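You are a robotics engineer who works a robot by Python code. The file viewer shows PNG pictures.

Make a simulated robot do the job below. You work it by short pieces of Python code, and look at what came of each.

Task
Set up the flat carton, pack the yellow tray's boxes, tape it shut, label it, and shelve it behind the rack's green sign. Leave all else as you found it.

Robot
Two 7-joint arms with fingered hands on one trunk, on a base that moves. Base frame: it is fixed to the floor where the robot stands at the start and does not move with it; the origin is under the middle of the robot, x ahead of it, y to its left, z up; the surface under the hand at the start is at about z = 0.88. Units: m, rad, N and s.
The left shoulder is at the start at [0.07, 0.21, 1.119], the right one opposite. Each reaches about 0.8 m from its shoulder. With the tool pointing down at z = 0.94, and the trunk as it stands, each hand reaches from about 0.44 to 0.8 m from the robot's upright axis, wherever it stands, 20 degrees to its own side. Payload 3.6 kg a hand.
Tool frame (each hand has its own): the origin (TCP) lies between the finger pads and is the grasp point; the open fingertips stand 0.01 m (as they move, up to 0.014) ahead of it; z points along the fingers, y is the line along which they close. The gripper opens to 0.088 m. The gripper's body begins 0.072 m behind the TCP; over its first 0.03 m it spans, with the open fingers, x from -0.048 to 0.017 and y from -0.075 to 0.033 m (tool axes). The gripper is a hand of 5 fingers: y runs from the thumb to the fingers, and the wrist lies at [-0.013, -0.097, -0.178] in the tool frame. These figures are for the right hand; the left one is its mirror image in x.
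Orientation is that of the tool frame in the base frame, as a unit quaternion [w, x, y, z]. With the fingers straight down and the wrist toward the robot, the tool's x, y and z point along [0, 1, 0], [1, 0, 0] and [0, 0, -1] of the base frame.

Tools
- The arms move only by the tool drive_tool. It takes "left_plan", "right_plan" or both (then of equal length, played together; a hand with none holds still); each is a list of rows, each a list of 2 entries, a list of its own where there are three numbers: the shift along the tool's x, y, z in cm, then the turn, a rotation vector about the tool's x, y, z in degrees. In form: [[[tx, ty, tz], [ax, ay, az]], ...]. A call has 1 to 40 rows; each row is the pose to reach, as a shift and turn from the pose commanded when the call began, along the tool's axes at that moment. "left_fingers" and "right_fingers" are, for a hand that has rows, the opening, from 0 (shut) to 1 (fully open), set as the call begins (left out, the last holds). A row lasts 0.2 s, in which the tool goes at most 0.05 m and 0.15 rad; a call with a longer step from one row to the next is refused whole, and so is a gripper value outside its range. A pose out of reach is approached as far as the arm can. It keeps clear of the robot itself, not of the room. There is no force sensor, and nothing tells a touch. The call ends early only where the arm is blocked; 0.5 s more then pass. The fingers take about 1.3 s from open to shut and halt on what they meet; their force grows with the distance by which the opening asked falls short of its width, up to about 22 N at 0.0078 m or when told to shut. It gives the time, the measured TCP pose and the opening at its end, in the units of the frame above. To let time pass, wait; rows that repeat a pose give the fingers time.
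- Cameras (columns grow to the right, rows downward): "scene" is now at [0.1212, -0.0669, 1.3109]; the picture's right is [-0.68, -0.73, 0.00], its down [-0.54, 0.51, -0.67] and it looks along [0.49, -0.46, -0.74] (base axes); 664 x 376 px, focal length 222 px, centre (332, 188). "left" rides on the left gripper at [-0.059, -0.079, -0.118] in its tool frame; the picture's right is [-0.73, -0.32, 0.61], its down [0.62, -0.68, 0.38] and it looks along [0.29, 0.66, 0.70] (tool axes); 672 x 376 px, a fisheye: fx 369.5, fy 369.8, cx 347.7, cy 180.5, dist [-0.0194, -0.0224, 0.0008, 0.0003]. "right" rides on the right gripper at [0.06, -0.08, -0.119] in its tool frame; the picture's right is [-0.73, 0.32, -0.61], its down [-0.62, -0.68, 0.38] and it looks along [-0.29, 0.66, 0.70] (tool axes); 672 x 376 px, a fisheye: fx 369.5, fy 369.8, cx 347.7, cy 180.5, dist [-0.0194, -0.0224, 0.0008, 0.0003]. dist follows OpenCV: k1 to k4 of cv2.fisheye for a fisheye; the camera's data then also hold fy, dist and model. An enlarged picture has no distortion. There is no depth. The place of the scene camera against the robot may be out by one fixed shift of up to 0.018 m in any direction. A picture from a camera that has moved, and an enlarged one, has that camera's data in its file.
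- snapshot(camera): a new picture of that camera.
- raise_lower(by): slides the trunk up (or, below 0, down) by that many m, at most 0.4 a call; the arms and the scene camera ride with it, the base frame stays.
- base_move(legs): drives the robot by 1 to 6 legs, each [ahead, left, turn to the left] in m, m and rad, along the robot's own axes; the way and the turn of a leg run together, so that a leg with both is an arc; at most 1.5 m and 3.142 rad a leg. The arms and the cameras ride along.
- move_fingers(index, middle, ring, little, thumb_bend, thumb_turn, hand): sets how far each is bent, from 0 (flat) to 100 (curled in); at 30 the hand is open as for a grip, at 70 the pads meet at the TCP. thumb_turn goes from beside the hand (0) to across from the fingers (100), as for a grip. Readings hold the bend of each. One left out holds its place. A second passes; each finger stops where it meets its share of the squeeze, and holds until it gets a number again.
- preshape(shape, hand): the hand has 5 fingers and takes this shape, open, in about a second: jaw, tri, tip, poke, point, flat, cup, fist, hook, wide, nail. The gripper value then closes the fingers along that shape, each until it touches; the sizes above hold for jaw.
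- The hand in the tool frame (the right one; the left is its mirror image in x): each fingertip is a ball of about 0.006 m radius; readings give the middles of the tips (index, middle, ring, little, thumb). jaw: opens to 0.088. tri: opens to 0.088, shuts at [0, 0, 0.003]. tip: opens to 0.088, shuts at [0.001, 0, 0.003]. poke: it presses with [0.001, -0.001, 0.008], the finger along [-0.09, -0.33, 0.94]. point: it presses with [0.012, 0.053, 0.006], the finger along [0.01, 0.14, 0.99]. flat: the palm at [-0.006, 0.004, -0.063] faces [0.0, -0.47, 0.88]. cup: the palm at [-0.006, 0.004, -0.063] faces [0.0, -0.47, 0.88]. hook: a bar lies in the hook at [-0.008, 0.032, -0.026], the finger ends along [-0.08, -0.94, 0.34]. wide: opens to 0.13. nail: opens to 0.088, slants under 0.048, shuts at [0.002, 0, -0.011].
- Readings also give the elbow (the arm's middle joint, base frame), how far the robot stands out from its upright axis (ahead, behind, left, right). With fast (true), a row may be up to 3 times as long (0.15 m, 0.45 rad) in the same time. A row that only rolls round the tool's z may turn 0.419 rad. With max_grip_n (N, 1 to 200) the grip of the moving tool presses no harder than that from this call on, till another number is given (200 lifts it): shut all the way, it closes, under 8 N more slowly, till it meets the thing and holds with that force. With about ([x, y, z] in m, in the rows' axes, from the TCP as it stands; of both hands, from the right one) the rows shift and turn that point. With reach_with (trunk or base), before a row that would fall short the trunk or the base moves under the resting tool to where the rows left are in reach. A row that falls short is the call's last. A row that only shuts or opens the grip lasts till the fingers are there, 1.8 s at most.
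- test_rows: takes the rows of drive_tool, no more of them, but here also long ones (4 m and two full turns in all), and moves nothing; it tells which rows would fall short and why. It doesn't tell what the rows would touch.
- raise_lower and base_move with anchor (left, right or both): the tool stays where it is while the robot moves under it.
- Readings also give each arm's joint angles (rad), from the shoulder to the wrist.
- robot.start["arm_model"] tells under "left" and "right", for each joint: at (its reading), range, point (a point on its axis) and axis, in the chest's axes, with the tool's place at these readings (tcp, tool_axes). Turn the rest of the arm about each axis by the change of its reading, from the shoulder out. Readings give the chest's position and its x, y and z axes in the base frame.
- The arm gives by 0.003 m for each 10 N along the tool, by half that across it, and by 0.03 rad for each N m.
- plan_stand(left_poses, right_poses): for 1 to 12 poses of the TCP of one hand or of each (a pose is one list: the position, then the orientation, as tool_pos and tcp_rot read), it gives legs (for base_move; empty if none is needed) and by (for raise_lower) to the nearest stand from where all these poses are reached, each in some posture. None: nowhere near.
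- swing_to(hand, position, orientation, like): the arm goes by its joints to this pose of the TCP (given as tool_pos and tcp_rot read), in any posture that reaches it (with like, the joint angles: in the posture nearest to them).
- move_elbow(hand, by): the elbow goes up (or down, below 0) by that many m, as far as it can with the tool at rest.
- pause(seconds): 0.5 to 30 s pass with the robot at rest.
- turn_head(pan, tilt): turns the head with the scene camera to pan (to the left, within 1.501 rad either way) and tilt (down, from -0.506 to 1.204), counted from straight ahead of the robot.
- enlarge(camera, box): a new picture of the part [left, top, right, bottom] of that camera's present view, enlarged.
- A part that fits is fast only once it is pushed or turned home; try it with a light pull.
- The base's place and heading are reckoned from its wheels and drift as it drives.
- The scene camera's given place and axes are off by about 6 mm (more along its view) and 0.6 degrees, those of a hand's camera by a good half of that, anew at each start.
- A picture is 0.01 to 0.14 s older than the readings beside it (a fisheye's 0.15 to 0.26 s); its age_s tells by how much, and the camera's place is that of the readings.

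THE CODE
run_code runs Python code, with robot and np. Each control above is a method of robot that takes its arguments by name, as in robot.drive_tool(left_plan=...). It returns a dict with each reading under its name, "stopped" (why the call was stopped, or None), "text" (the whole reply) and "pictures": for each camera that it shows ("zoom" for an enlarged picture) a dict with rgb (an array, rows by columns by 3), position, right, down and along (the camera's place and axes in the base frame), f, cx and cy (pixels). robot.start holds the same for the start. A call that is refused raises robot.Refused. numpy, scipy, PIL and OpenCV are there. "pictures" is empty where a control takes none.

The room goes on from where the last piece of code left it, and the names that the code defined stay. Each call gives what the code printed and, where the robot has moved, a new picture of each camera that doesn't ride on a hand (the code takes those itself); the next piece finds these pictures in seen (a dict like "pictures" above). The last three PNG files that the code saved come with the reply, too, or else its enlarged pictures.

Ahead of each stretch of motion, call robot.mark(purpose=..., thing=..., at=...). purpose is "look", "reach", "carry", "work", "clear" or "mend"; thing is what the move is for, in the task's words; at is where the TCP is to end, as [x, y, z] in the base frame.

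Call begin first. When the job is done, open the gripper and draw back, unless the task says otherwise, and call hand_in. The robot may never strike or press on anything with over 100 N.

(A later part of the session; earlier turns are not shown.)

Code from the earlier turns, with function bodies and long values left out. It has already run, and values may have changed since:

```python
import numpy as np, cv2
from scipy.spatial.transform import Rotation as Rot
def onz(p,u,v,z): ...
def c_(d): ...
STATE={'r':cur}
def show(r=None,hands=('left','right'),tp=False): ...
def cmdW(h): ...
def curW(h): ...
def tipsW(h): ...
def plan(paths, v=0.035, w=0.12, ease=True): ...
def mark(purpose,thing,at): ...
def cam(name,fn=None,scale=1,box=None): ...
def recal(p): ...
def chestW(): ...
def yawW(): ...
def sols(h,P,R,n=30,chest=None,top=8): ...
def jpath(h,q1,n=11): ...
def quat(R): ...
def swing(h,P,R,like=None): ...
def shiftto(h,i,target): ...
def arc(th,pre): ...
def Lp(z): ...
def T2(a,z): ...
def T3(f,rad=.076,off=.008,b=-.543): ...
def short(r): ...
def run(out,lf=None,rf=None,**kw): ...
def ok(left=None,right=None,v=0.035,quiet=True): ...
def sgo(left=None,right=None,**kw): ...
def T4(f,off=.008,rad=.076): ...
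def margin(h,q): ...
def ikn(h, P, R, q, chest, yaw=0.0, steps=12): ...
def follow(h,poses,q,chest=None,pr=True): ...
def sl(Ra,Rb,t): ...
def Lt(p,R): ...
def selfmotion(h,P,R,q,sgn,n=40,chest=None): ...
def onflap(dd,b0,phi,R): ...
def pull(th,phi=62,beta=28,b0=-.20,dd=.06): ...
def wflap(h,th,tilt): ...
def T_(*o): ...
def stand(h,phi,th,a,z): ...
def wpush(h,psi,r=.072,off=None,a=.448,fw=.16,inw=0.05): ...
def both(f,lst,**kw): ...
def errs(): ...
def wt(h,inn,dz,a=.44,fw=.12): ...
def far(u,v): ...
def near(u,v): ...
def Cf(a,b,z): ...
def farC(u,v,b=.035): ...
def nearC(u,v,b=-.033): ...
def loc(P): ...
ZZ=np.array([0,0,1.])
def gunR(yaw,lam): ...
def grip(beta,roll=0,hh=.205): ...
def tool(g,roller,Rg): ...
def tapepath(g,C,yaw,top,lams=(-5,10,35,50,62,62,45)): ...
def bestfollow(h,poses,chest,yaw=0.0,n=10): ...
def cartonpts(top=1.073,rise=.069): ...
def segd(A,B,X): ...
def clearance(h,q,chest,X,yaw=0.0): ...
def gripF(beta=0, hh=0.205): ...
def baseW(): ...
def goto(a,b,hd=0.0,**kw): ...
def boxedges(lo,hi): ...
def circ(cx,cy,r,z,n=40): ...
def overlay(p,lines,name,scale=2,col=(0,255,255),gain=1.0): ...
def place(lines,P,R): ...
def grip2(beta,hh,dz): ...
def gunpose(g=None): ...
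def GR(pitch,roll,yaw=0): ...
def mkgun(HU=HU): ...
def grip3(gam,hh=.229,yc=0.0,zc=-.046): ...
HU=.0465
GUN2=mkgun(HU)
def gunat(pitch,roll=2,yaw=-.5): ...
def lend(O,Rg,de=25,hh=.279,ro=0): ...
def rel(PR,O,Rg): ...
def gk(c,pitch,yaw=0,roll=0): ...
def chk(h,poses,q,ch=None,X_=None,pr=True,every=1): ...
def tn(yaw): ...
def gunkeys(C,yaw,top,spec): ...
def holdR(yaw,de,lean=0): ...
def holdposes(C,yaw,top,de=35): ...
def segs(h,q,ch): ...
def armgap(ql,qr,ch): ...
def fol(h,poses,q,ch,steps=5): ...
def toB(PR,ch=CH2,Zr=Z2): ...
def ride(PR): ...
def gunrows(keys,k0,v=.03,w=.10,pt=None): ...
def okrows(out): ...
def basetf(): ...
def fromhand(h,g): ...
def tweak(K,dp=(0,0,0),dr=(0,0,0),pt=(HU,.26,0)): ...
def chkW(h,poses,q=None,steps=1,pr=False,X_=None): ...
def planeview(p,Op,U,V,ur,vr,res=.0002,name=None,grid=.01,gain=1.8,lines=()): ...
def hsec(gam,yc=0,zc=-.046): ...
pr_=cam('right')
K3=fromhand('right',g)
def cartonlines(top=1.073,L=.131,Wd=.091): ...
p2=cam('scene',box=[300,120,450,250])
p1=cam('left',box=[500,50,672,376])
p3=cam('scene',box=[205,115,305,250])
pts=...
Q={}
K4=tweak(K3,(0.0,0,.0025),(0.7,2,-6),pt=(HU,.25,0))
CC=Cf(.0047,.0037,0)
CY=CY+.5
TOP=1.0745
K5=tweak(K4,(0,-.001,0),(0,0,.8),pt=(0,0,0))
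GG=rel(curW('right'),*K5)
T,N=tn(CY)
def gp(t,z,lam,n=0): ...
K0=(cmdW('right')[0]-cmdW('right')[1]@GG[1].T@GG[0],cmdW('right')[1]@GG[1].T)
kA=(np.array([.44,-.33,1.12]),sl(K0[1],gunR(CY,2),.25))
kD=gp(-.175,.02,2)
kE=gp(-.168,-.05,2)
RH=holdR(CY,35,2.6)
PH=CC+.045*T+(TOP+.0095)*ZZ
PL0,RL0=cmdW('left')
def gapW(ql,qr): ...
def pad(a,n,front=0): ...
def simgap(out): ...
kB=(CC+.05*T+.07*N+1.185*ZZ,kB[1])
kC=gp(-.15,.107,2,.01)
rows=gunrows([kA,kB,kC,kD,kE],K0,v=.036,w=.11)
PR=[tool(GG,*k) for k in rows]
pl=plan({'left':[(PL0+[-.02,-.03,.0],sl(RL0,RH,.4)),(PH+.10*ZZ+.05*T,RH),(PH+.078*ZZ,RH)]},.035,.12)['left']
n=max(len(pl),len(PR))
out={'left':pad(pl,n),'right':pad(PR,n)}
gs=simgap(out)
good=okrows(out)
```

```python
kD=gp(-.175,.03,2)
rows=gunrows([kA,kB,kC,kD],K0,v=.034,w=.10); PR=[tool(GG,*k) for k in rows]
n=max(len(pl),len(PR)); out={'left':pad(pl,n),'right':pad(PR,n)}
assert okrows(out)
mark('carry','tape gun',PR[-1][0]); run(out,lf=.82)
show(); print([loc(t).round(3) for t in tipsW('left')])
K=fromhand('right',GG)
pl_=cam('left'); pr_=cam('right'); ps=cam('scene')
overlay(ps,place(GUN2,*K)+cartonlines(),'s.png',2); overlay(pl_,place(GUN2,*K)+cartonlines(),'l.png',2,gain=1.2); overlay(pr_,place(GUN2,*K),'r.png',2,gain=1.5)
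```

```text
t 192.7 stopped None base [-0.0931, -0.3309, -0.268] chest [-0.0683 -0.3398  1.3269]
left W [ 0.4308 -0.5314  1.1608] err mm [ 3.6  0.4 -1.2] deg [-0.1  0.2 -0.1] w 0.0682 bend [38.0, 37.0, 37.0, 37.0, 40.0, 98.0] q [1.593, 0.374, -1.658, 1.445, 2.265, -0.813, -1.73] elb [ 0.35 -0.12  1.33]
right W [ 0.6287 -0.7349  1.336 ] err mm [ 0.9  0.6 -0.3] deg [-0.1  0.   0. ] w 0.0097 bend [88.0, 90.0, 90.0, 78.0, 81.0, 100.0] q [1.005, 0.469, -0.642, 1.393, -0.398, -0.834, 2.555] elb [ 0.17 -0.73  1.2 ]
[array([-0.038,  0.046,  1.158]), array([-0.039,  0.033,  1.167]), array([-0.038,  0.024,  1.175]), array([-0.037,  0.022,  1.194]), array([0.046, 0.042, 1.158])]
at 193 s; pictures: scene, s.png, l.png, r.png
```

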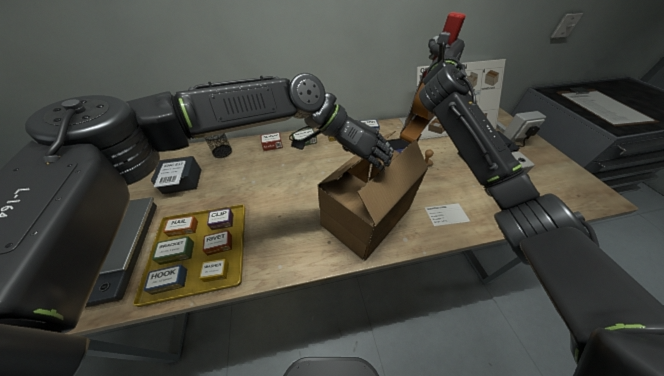

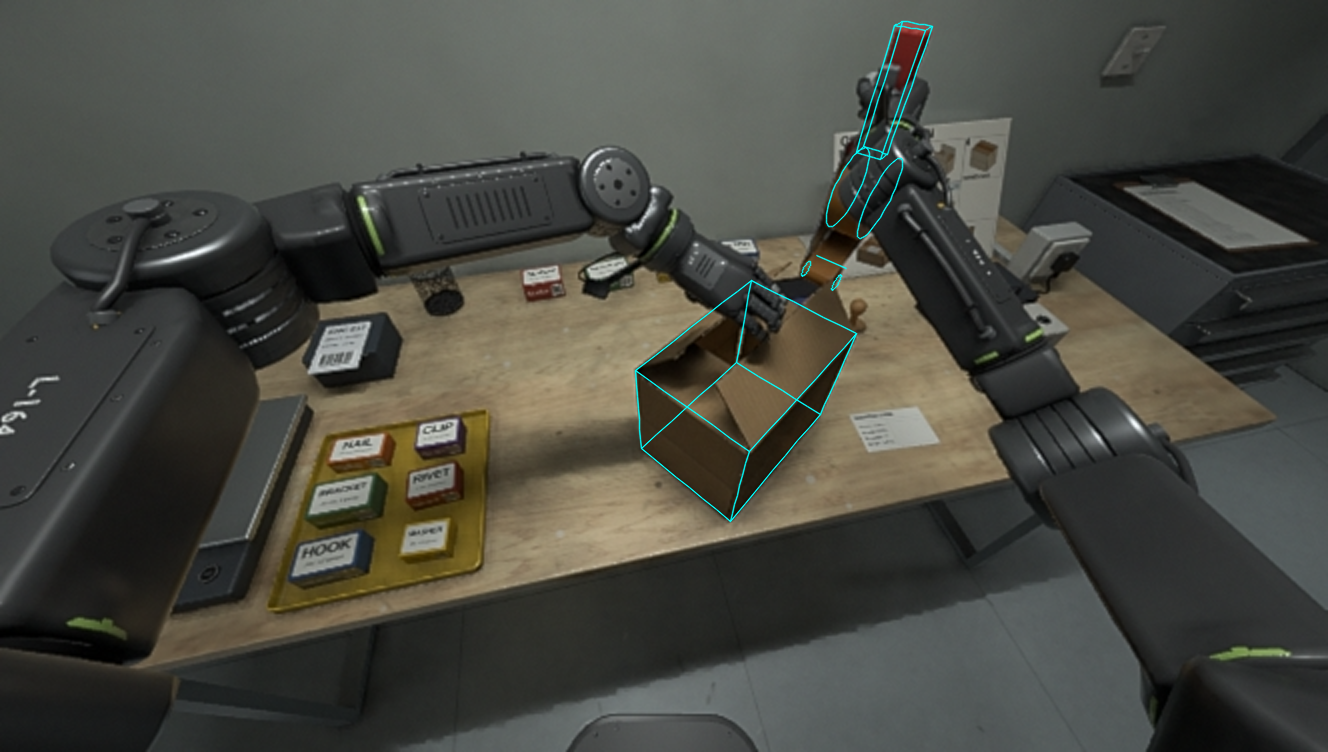

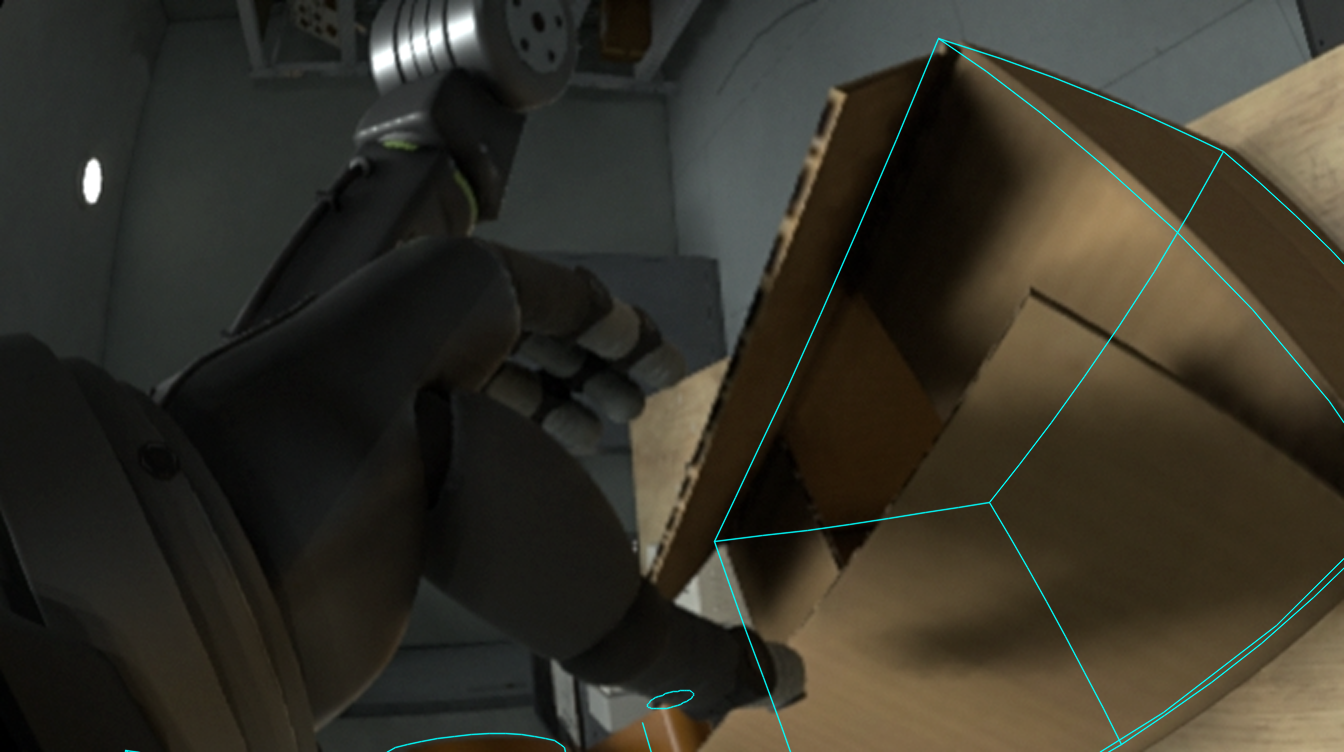

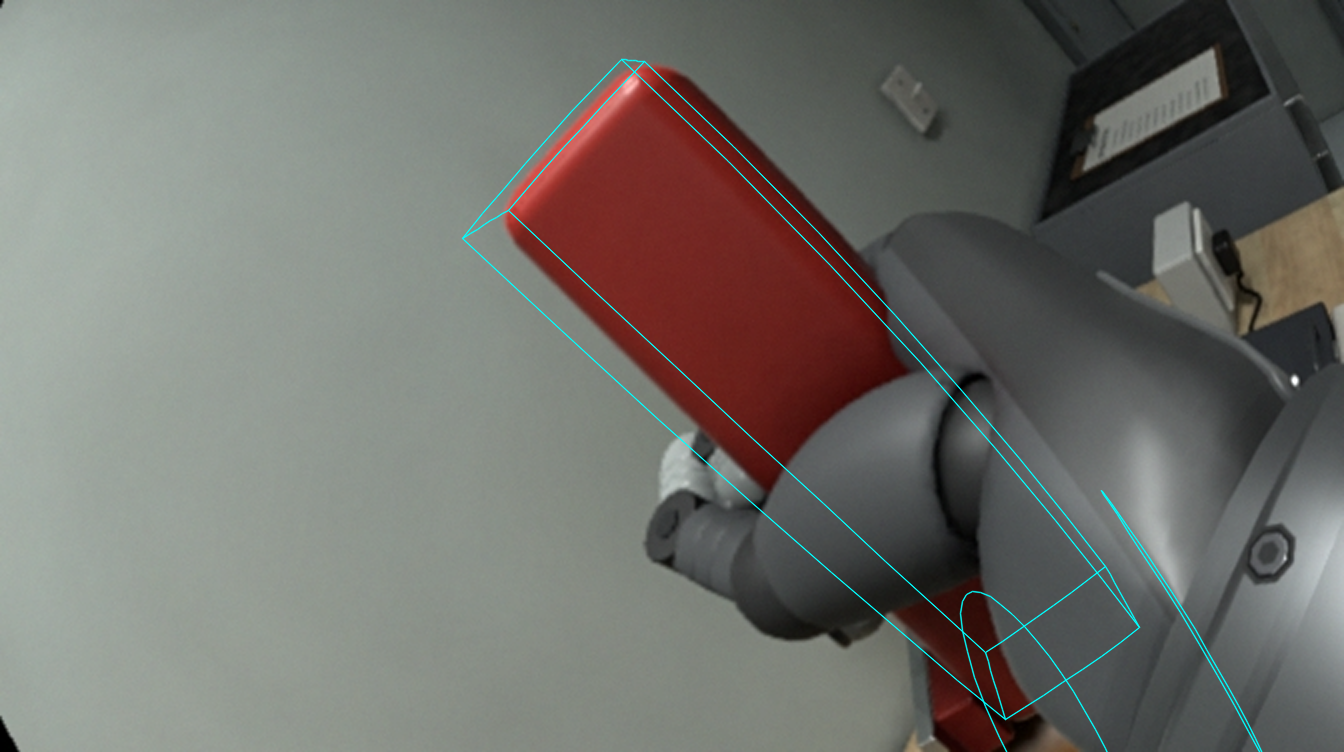

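```python
path=[(PH-.0065*N+.067*ZZ,RH),(PH-.006*N+.03*ZZ,RH),(PH-.004*N-.001*ZZ,RH)]
mark('work','carton bottom flaps',path[-1][0])
sgo(left=path,v=.014)
show(); print([loc(t).round(4) for t in tipsW('left')])
K=fromhand('right',GG)
pl_=cam('left'); p2=cam('scene',box=[300,100,470,270])
overlay(p2,place(GUN2,*K)+cartonlines(),'s.png',2,gain=1.3); overlay(pl_,place(GUN2,*K)+cartonlines(),'l.png',2,gain=1.4)
p3=cam('scene',box=[385,100,445,165]); overlay(p3,place(GUN2,*K)+cartonlines(),'s2.png',2,gain=1.3)
```

```text
t 194.7 stopped None base [-0.0931, -0.3309, -0.268] chest [-0.0718 -0.338   1.3278]
left W [ 0.4264 -0.5337  1.0883] err mm [2.5 0.4 5.3] deg [-0.3  0.2  0.1] w 0.0735 bend [37.0, 37.0, 37.0, 37.0, 36.0, 100.0] q [1.452, 0.346, -1.686, 1.396, 2.217, -0.742, -1.824] elb [ 0.34 -0.13  1.29]
right W [ 0.6277 -0.7344  1.3363] err mm [-0.1  1.1 -0. ] deg [-0.1  0.   0. ] w 0.0097 bend [88.0, 90.0, 90.0, 79.0, 81.0, 100.0] q [1.005, 0.466, -0.644, 1.384, -0.403, -0.829, 2.56] elb [ 0.17 -0.73  1.19]
[array([-0.0432,  0.0449,  1.0854]), array([-0.0438,  0.0339,  1.0942]), array([-0.0426,  0.0248,  1.1027]), array([-0.0422,  0.0221,  1.1218]), array([0.0392, 0.0397, 1.0855])]
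at 195 s; pictures: scene, s.png, l.png, s2.png
```

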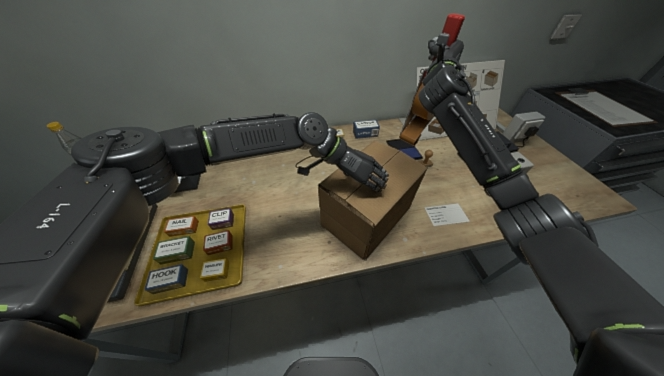

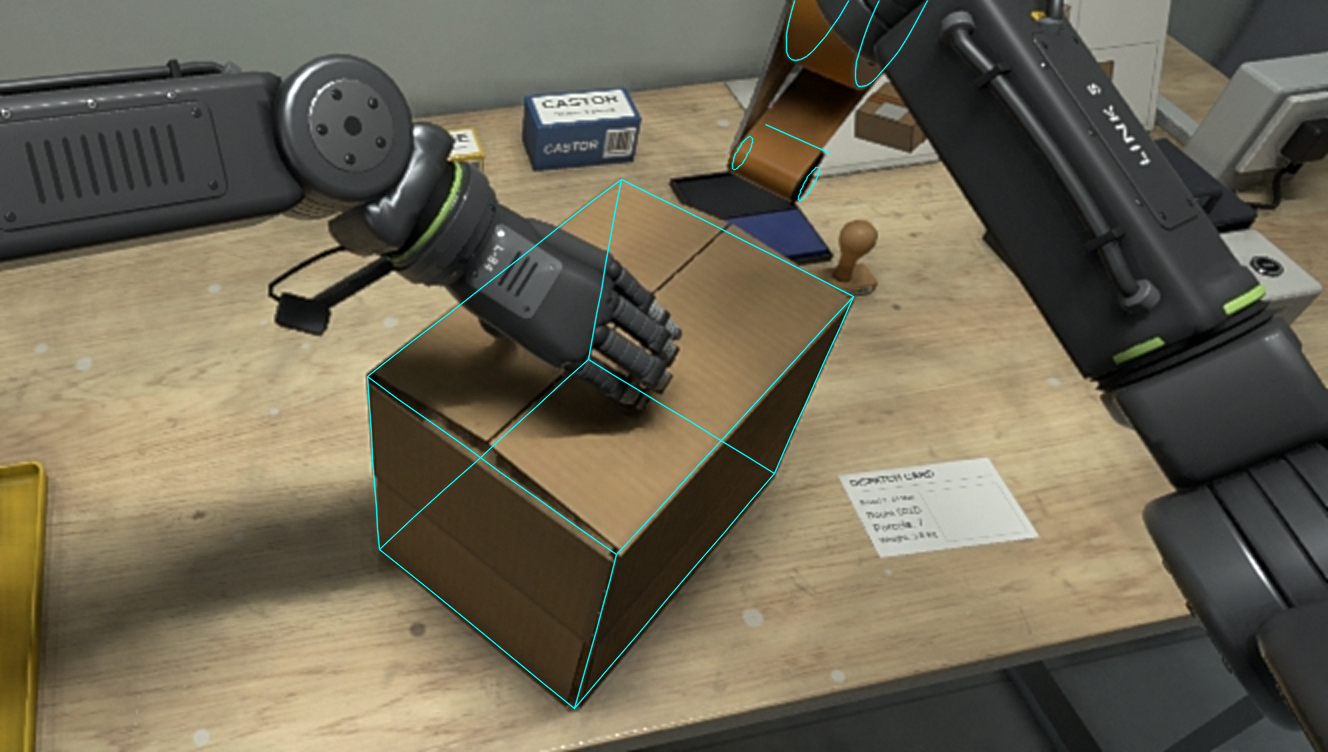

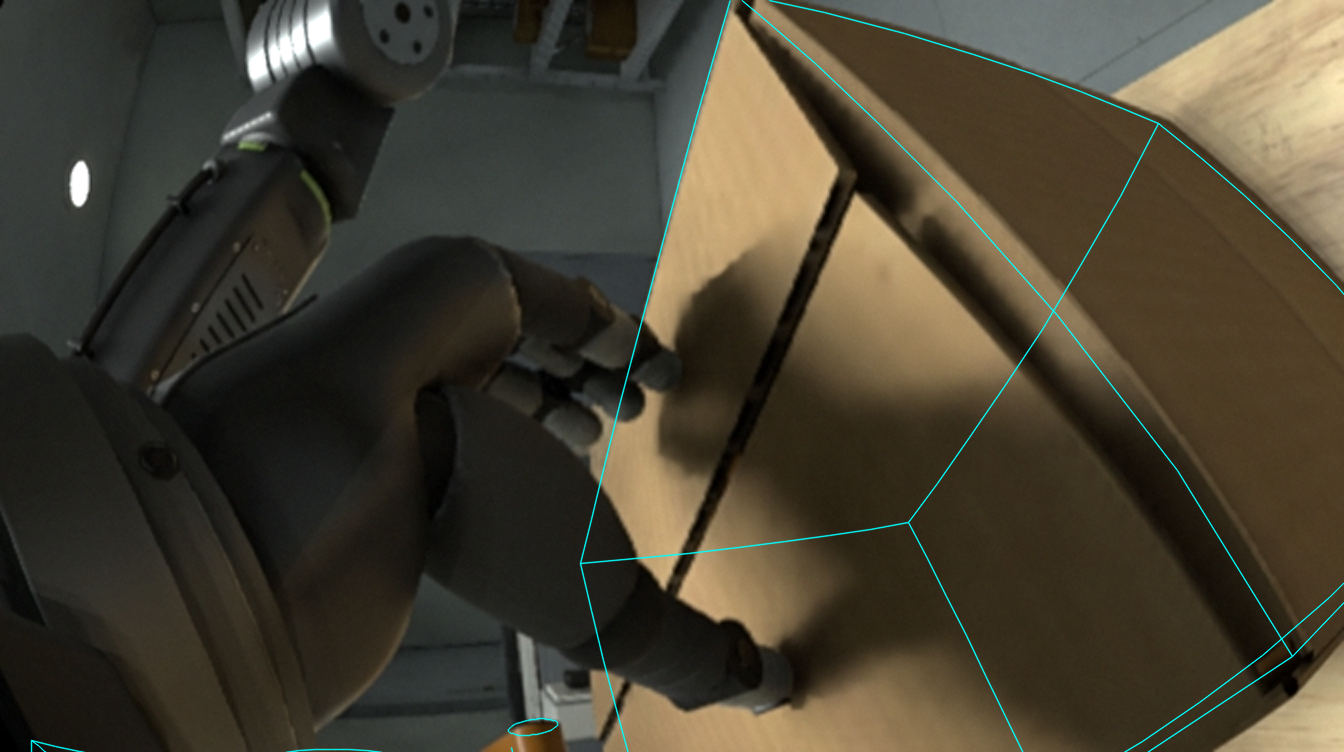

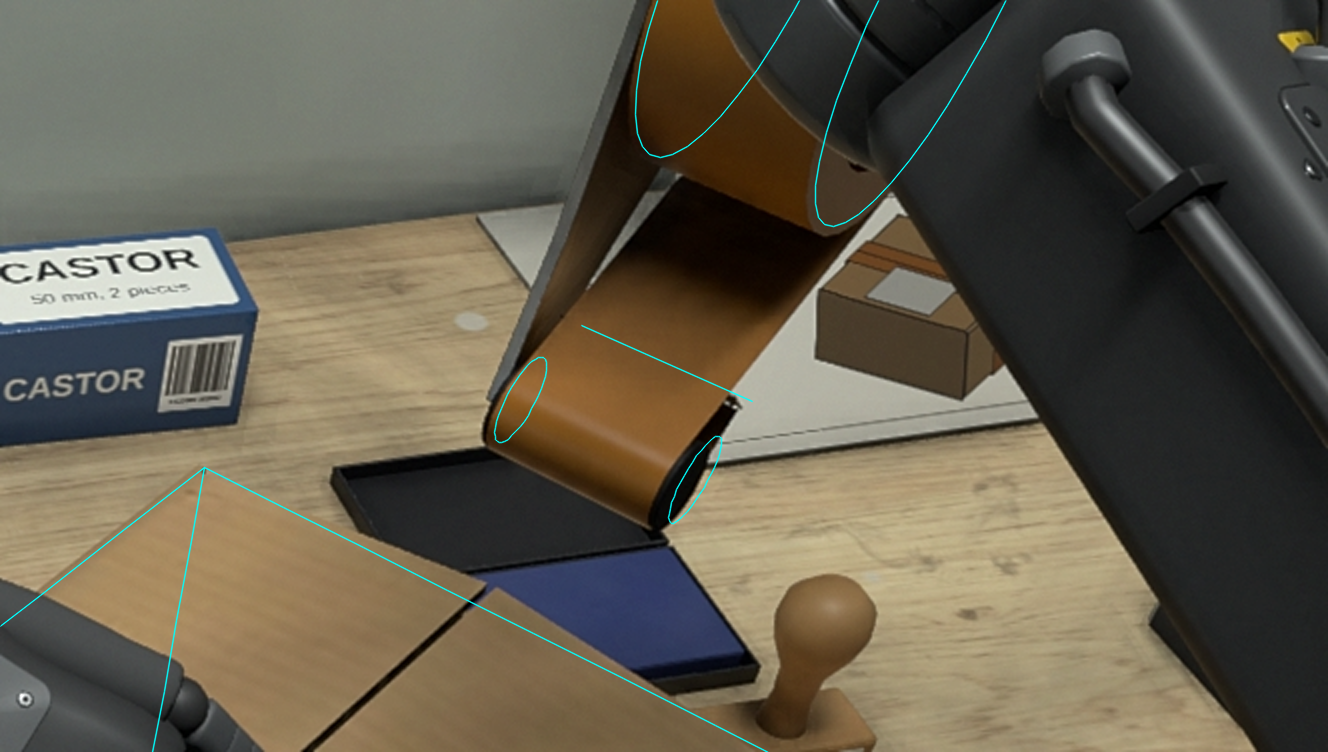

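```python
p1=cam('left',box=[215,320,315,376]); overlay(p1,place(GUN2,*K)+cartonlines(),'l.png',1,gain=1.6); print(p1['rgb'].shape)
p4=cam('scene',box=[410,0,490,140]); overlay(p4,place(GUN2,*K),'s.png',2,gain=1.3)
```

```text
(672, 672, 3)
at 195 s; pictures: l.png, s.png
```

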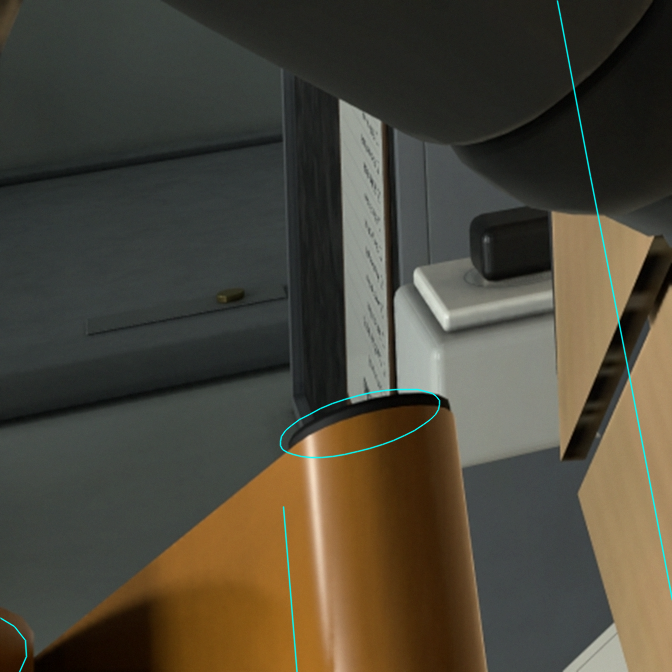

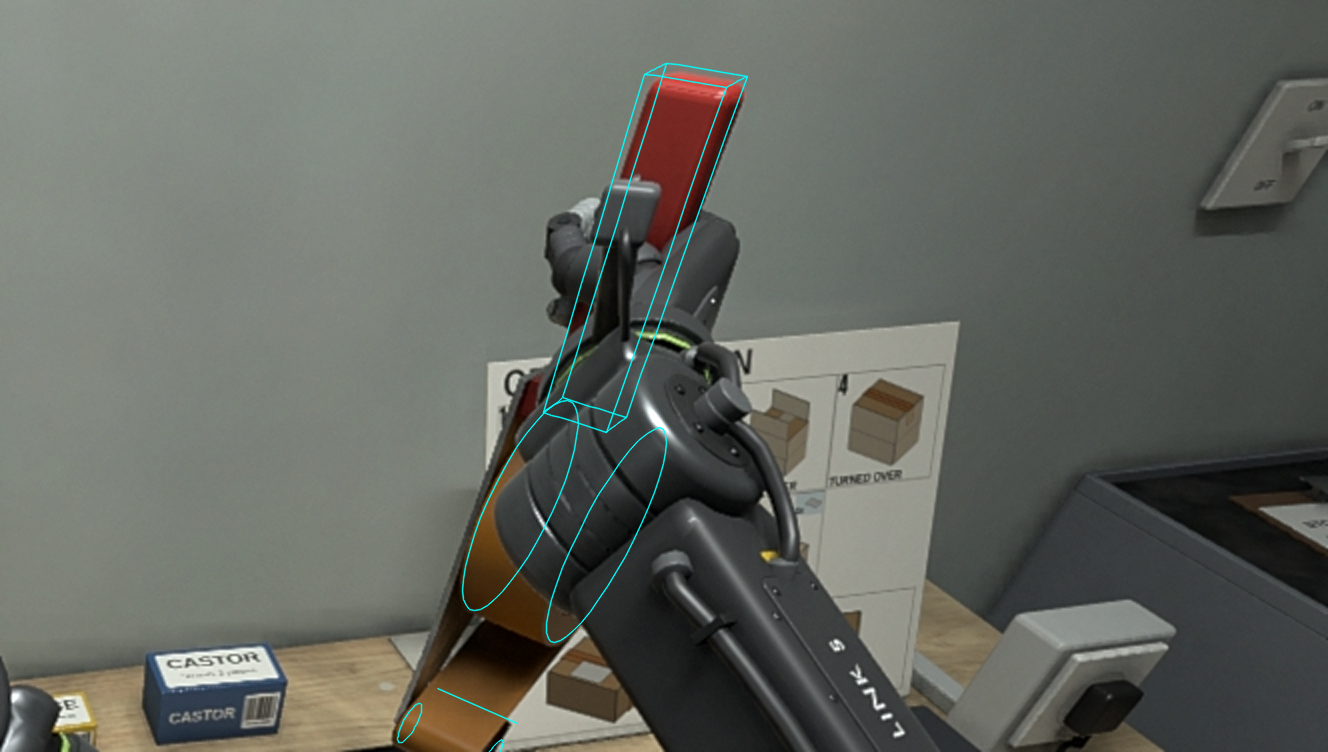

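```python
Xr,e=T_((p1,1,(370,428)),(p3,2,(682,483))); print(loc(Xr).round(4),e,'model',loc(K[0]+K[1]@np.array([0,0,.026])).round(4))
for a,b in (((561,459),(497,588)),((579,494),(485,583))):
    Xf,e=T_((p1,1,a),(p3,2,b)); print(loc(Xf).round(4),e)
d=K[1].T@(Xr-K[0])-np.array([0,0,.026]); print('in gun frame',d)
```

```text
[-0.0238 -0.1718  1.1036] [0.0002, 0.0002] model [-0.0258 -0.1744  1.1045]
[-0.0011 -0.1274  1.0845] [0.0007, 0.0007]
[ 0.0031 -0.1293  1.0825] [0.0006, 0.0006]
in gun frame [-0.0025 -0.0008 -0.0019]
at 195 s; pictures: none, as the robot has not moved
```

```python
def reseat(K,d,pt=(HU,.225,0)):
    # turn the gun about the fist so that the roller shifts by d (gun axes)
    r=-np.array(pt); w=np.cross(r,d)/(r@r); return tweak(K,r*(r@d)/(r@r),np.degrees(w),pt)
K=reseat(K,d); GG=rel(curW('right'),*K); print(loc(K[0]).round(4))
def cmdgun(): P,R=cmdW('right'); Rg=R@GG[1].T; return P-Rg@GG[0],Rg
def gunstate():
    K=fromhand('right',GG); C=cmdgun(); lam=np.degrees(np.arctan2(K[1][:,1]@T,K[1][2,1]))
    dr=np.degrees(Rot.from_matrix(K[1]@C[1].T).as_rotvec())
    print('roller n,t,z',(loc(K[0])-[0,0,TOP]).round(4),'cmd',(loc(C[0])-[0,0,TOP]).round(4),'lam %.1f'%lam,'rot err n,t,z',np.array([dr@N,dr@T,dr[2]]).round(2),'bend',STATE['r']['right_bend']); return K
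rows=gunrows([gp(-.168,-.01,2,.001),gp(-.156,-.045,2,.001),gp(-.146,-.046,2,.001),gp(-.135,-.046,2,.001)],cmdgun(),v=.012,pt=np.zeros(3))
PR=[tool(GG,*k) for k in rows]
RH2=holdR(CY,35,1.6); PH2=PH-.004*N-.0065*ZZ
PL0=cmdW('left')[0]; pl=[(PL0+(PH2-PL0)*f,sl(RH,RH2,f)) for f in (.4,.8,1)]
out={'left':pad(pl,len(PR)),'right':PR}; assert okrows(out)
mark('work','tape',PR[-1][0]); run(out)
show(); print([loc(t).round(4) for t in tipsW('left')[[0,4]]]); K=gunstate()
pl_=cam('left'); p2=cam('scene',box=[300,100,470,270]); pr_=cam('right')
overlay(p2,place(GUN2,*K)+cartonlines(),'s.png',2,gain=1.3); overlay(pl_,place(GUN2,*K),'l.png',2,gain=1.4); overlay(pr_,place(GUN2,*K),'r.png',2,gain=1.4)
```

```text
[ 0.0022 -0.1718  1.1036]
t 197.2 stopped None base [-0.0931, -0.3309, -0.268] chest [-0.0709 -0.3375  1.3273]
left W [ 0.4264 -0.5326  1.0811] err mm [2.4 1.5 3.6] deg [-0.4  0.6  0.1] w 0.0697 bend [37.0, 38.0, 37.0, 37.0, 39.0, 100.0] q [1.459, 0.34, -1.714, 1.4, 2.224, -0.723, -1.829] elb [ 0.34 -0.13  1.29]
right W [ 0.6054 -0.704   1.2614] err mm [ 0.1 -1.5 -0.1] deg [-0.8 -0.3  0.1] w 0.0097 bend [89.0, 90.0, 90.0, 80.0, 81.0, 100.0] q [0.787, 0.428, -0.604, 1.492, -0.628, -0.829, 2.658] elb [ 0.14 -0.71  1.15]
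[array([-0.0445,  0.0442,  1.0798]), array([0.039 , 0.0404, 1.0798])]
roller n,t,z [-0.0007 -0.1397 -0.0468] cmd [ 0.001 -0.135 -0.046] lam 2.8 rot err n,t,z [-0.83  0.2   0.1 ] bend [89.0, 90.0, 90.0, 80.0, 81.0, 100.0]
at 197 s; pictures: scene, s.png, l.png, r.png
```

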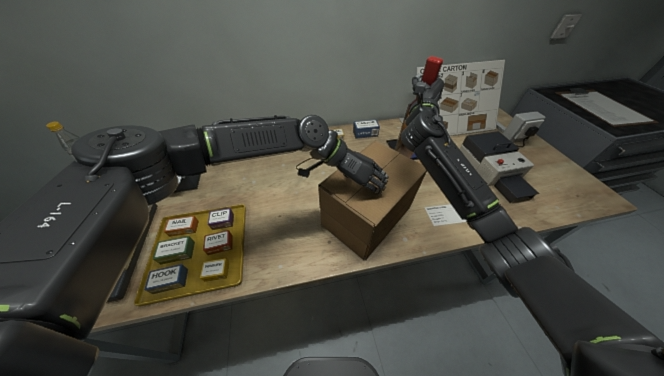

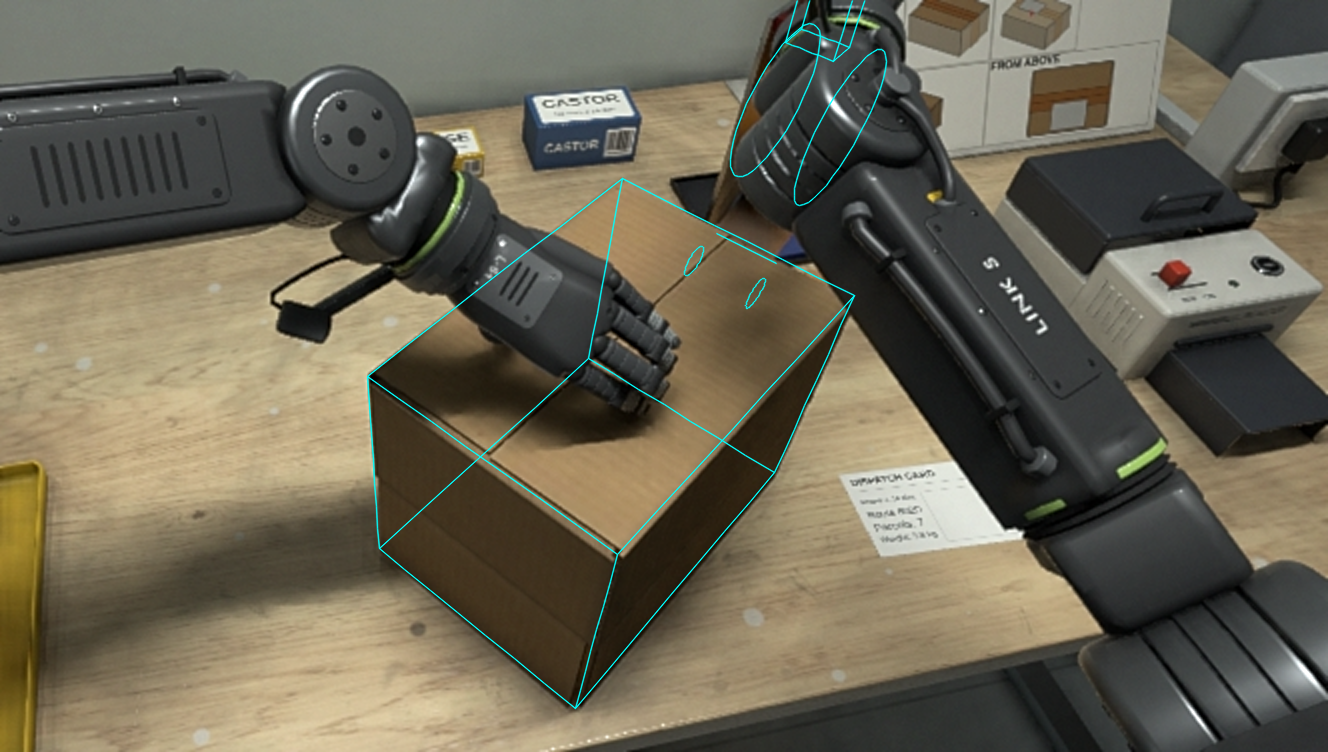

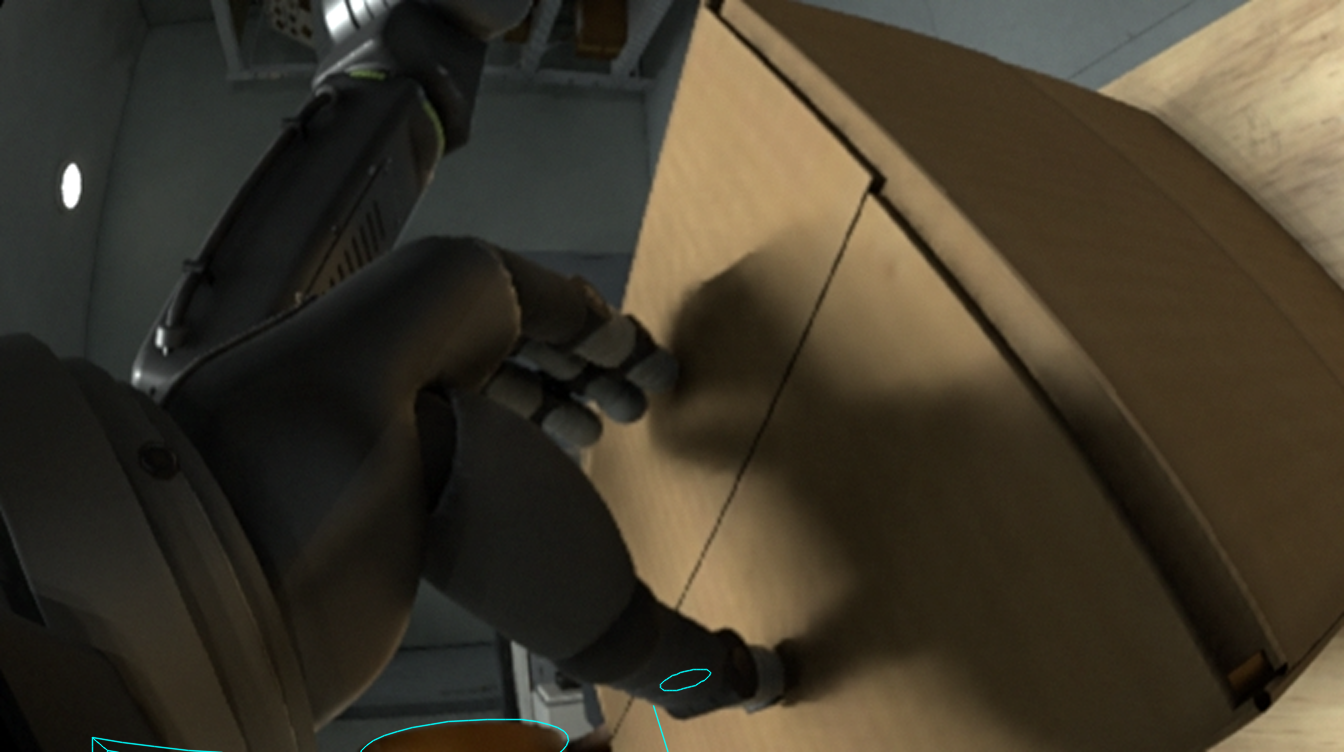

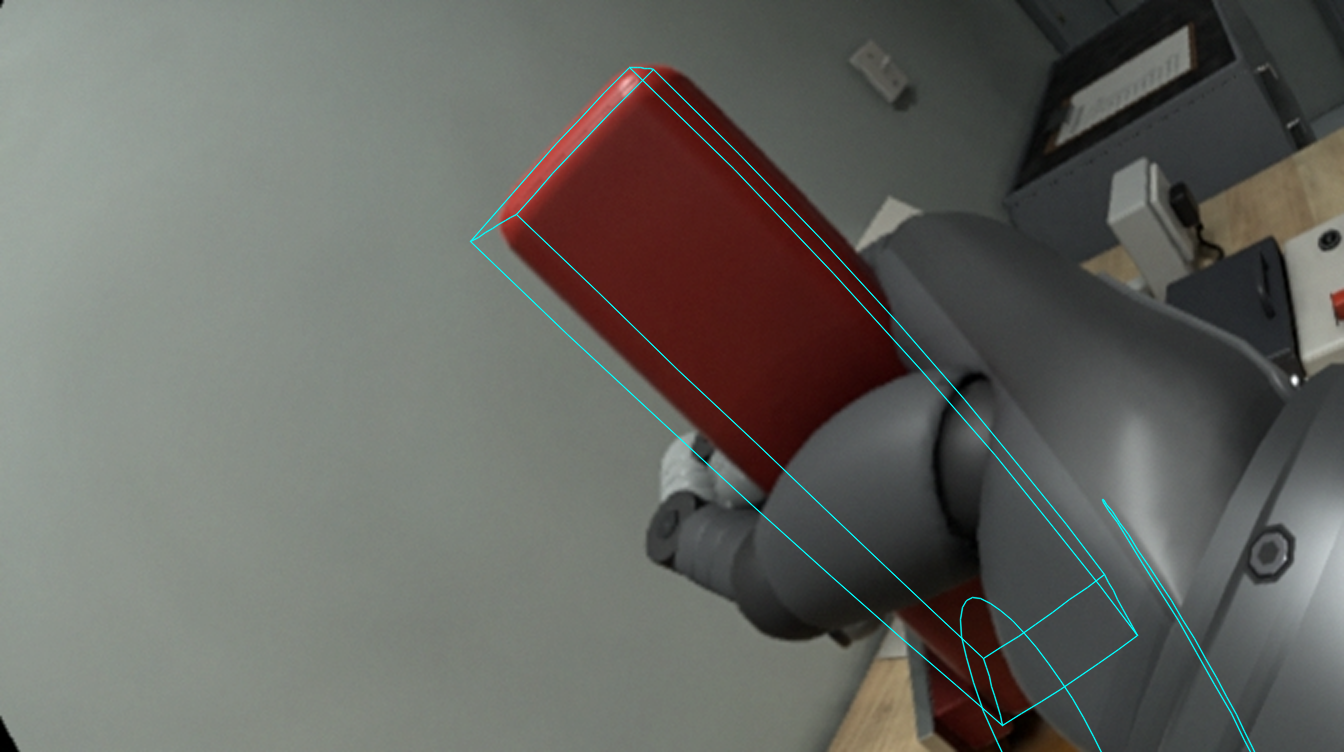

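```python
ks=[gp(-.131,-.044,2,.002),gp(-.130,-.02,2,.002),gp(-.130,-.002,3,.002),gp(-.127,.007,4,.002),gp(-.117,.0095,6,.002),gp(-.062,.0092,15,.002)]
rows=gunrows(ks,cmdgun(),v=.009,w=.05,pt=np.zeros(3)); PR=[tool(GG,*k) for k in rows]
out={'right':PR}; assert okrows(out); print(len(PR))
print(simgap({'left':[cmdW('left')]*4,'right':PR[::len(PR)//3][:3]+PR[-1:]}))
mark('work','tape',PR[-1][0]); run(out)
show(); print([loc(t).round(4) for t in tipsW('left')[[0,4]]]); K=gunstate()
pl_=cam('left'); p2=cam('scene',box=[300,100,470,270]); pr_=cam('right')
overlay(p2,place(GUN2,*K)+cartonlines(),'s.png',2,gain=1.3); overlay(pl_,place(GUN2,*K),'l.png',2,gain=1.4); overlay(pr_,place(GUN2,*K),'r.png',2,gain=1.4)
```

```text
15
[0.054, 0.076, 0.052, 0.035]
t 201.6 stopped None base [-0.0931, -0.3309, -0.268] chest [-0.071  -0.3374  1.3271]
left W [ 0.4265 -0.5326  1.081 ] err mm [2.5 1.5 3.5] deg [-0.4  0.6  0.1] w 0.0698 bend [36.0, 38.0, 37.0, 37.0, 40.0, 100.0] q [1.457, 0.339, -1.712, 1.395, 2.225, -0.724, -1.831] elb [ 0.34 -0.13  1.29]
right W [ 0.5313 -0.5982  1.3258] err mm [-0.4  0.8  1. ] deg [ 0.1  0.4 -0. ] w 0.0097 bend [89.0, 90.0, 91.0, 83.0, 81.0, 100.0] q [0.728, 0.387, -0.702, 1.874, -0.803, -1.082, 2.492] elb [ 0.14 -0.7   1.13]
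[array([-0.0444,  0.0441,  1.0797]), array([0.0391, 0.0403, 1.0797])]
roller n,t,z [ 0.0011 -0.0596  0.0104] cmd [ 0.002  -0.062   0.0092] lam 14.7 rot err n,t,z [ 0.35  0.26 -0.05] bend [89.0, 90.0, 91.0, 83.0, 81.0, 100.0]
at 202 s; pictures: scene, s.png, l.png, r.png
```

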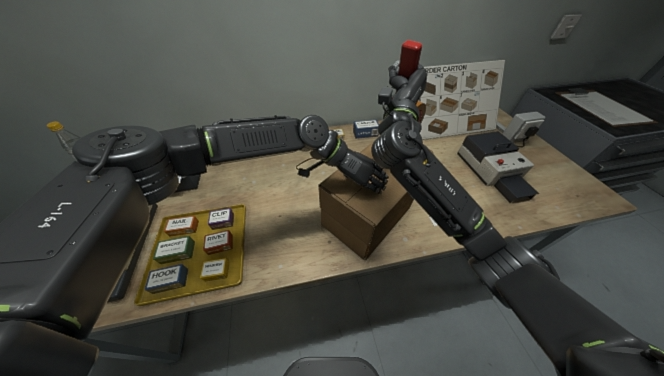

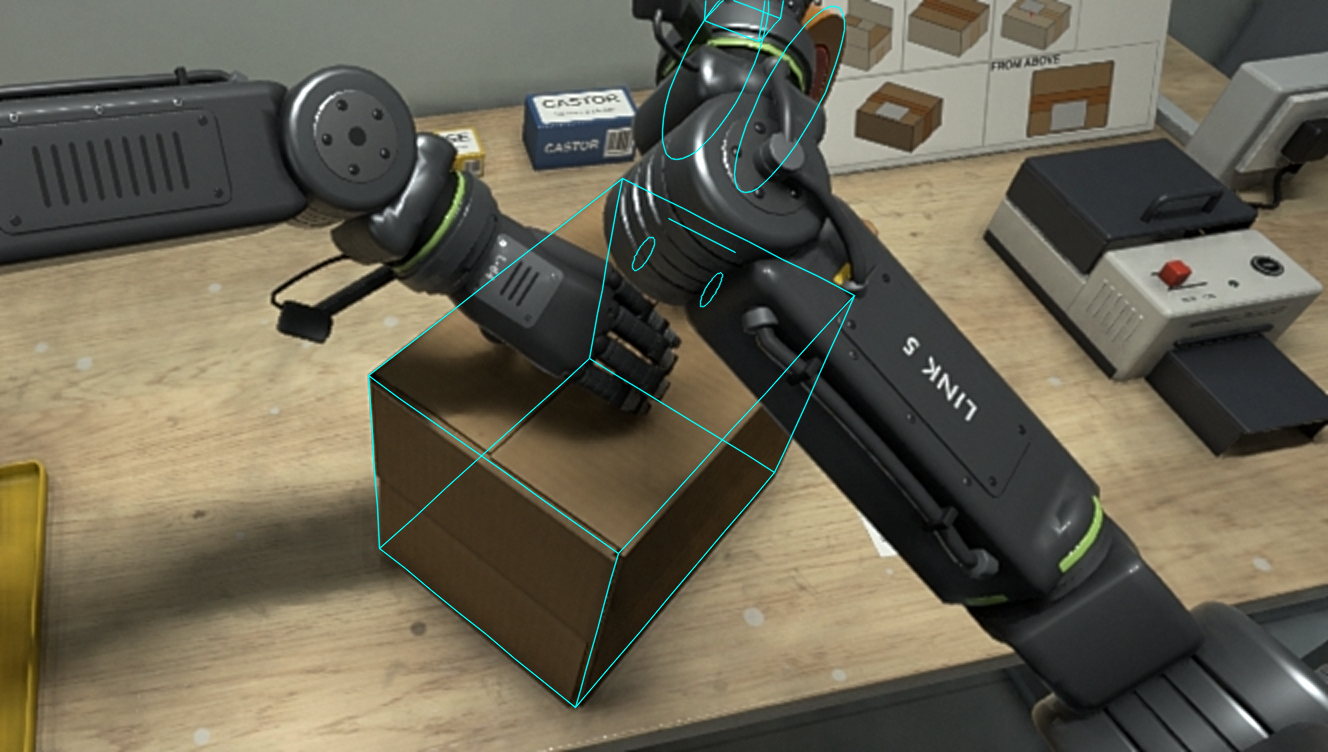

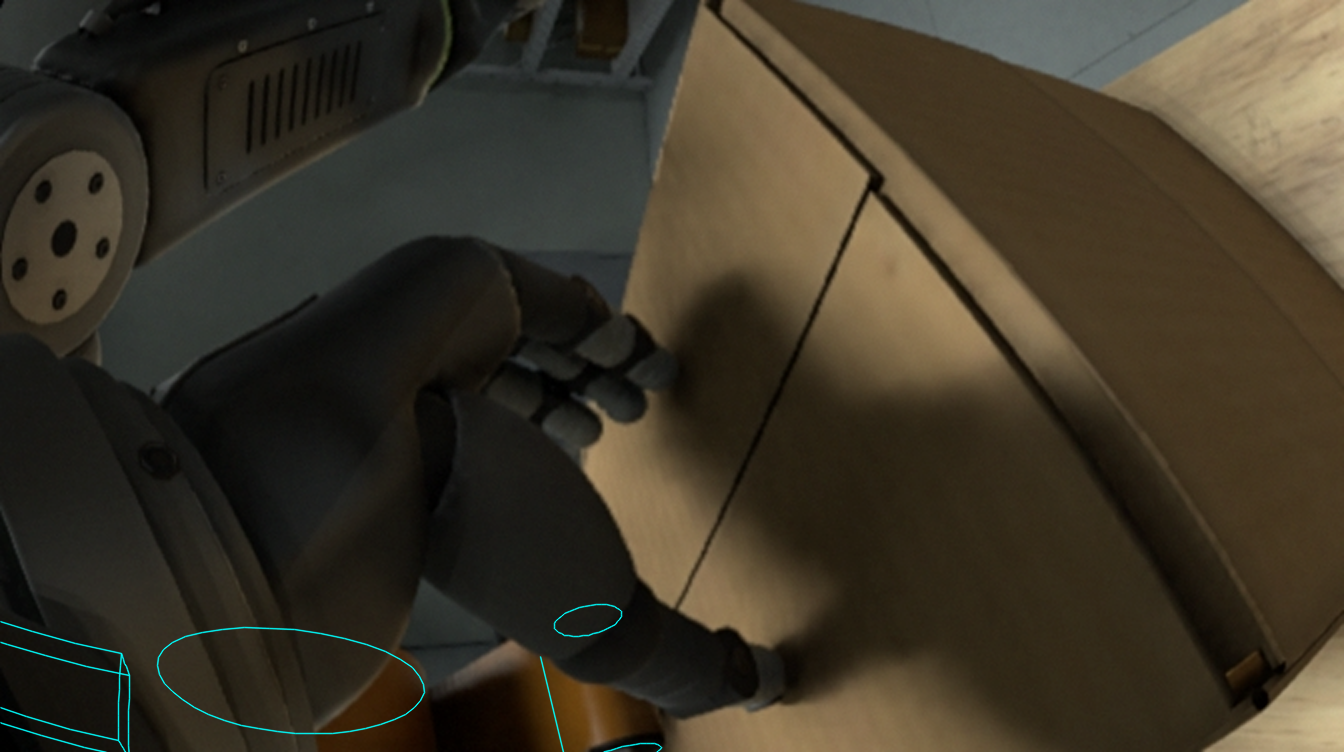

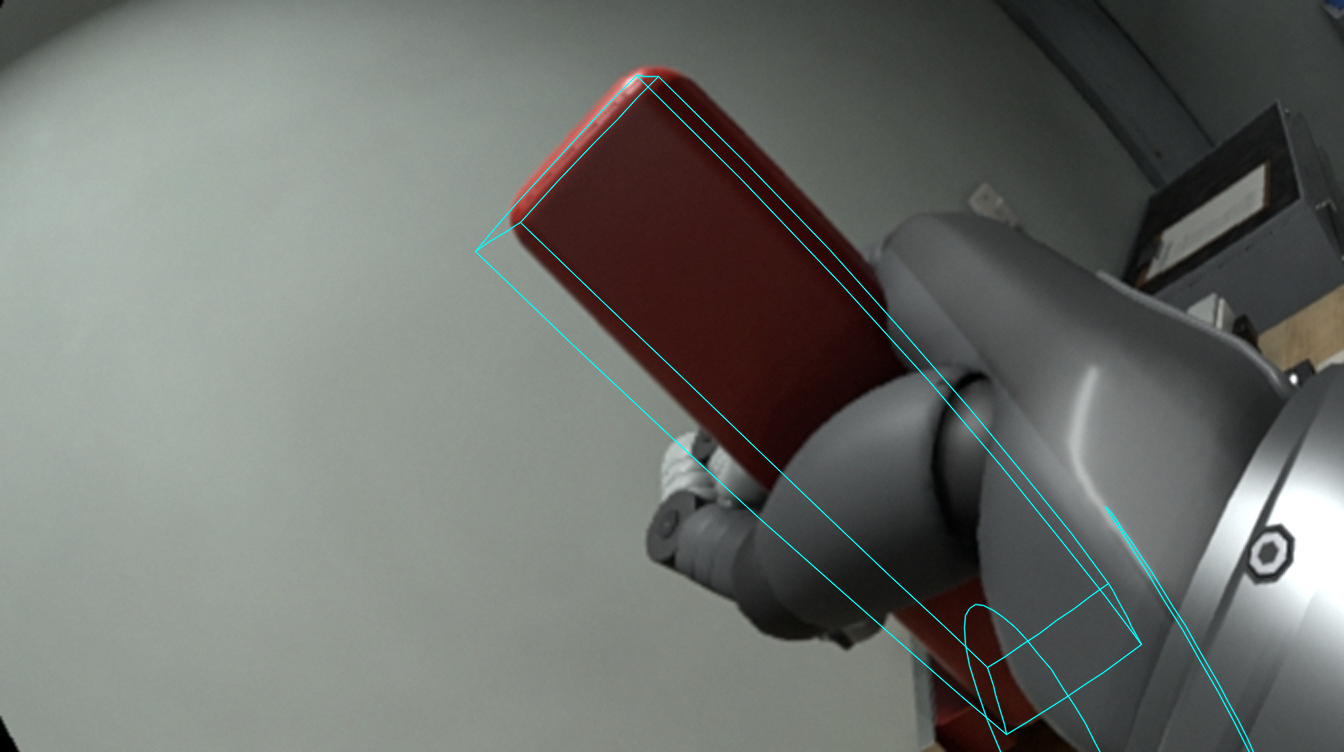

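```python
p1=cam('left',box=[250,290,400,376]); overlay(p1,place(GUN2,*K),'l.png',1.5,gain=2.2)
p3=cam('scene',box=[350,120,450,200]); overlay(p3,[],'s.png',2,gain=1.6)
```

```text
at 202 s; pictures: l.png, s.png
```

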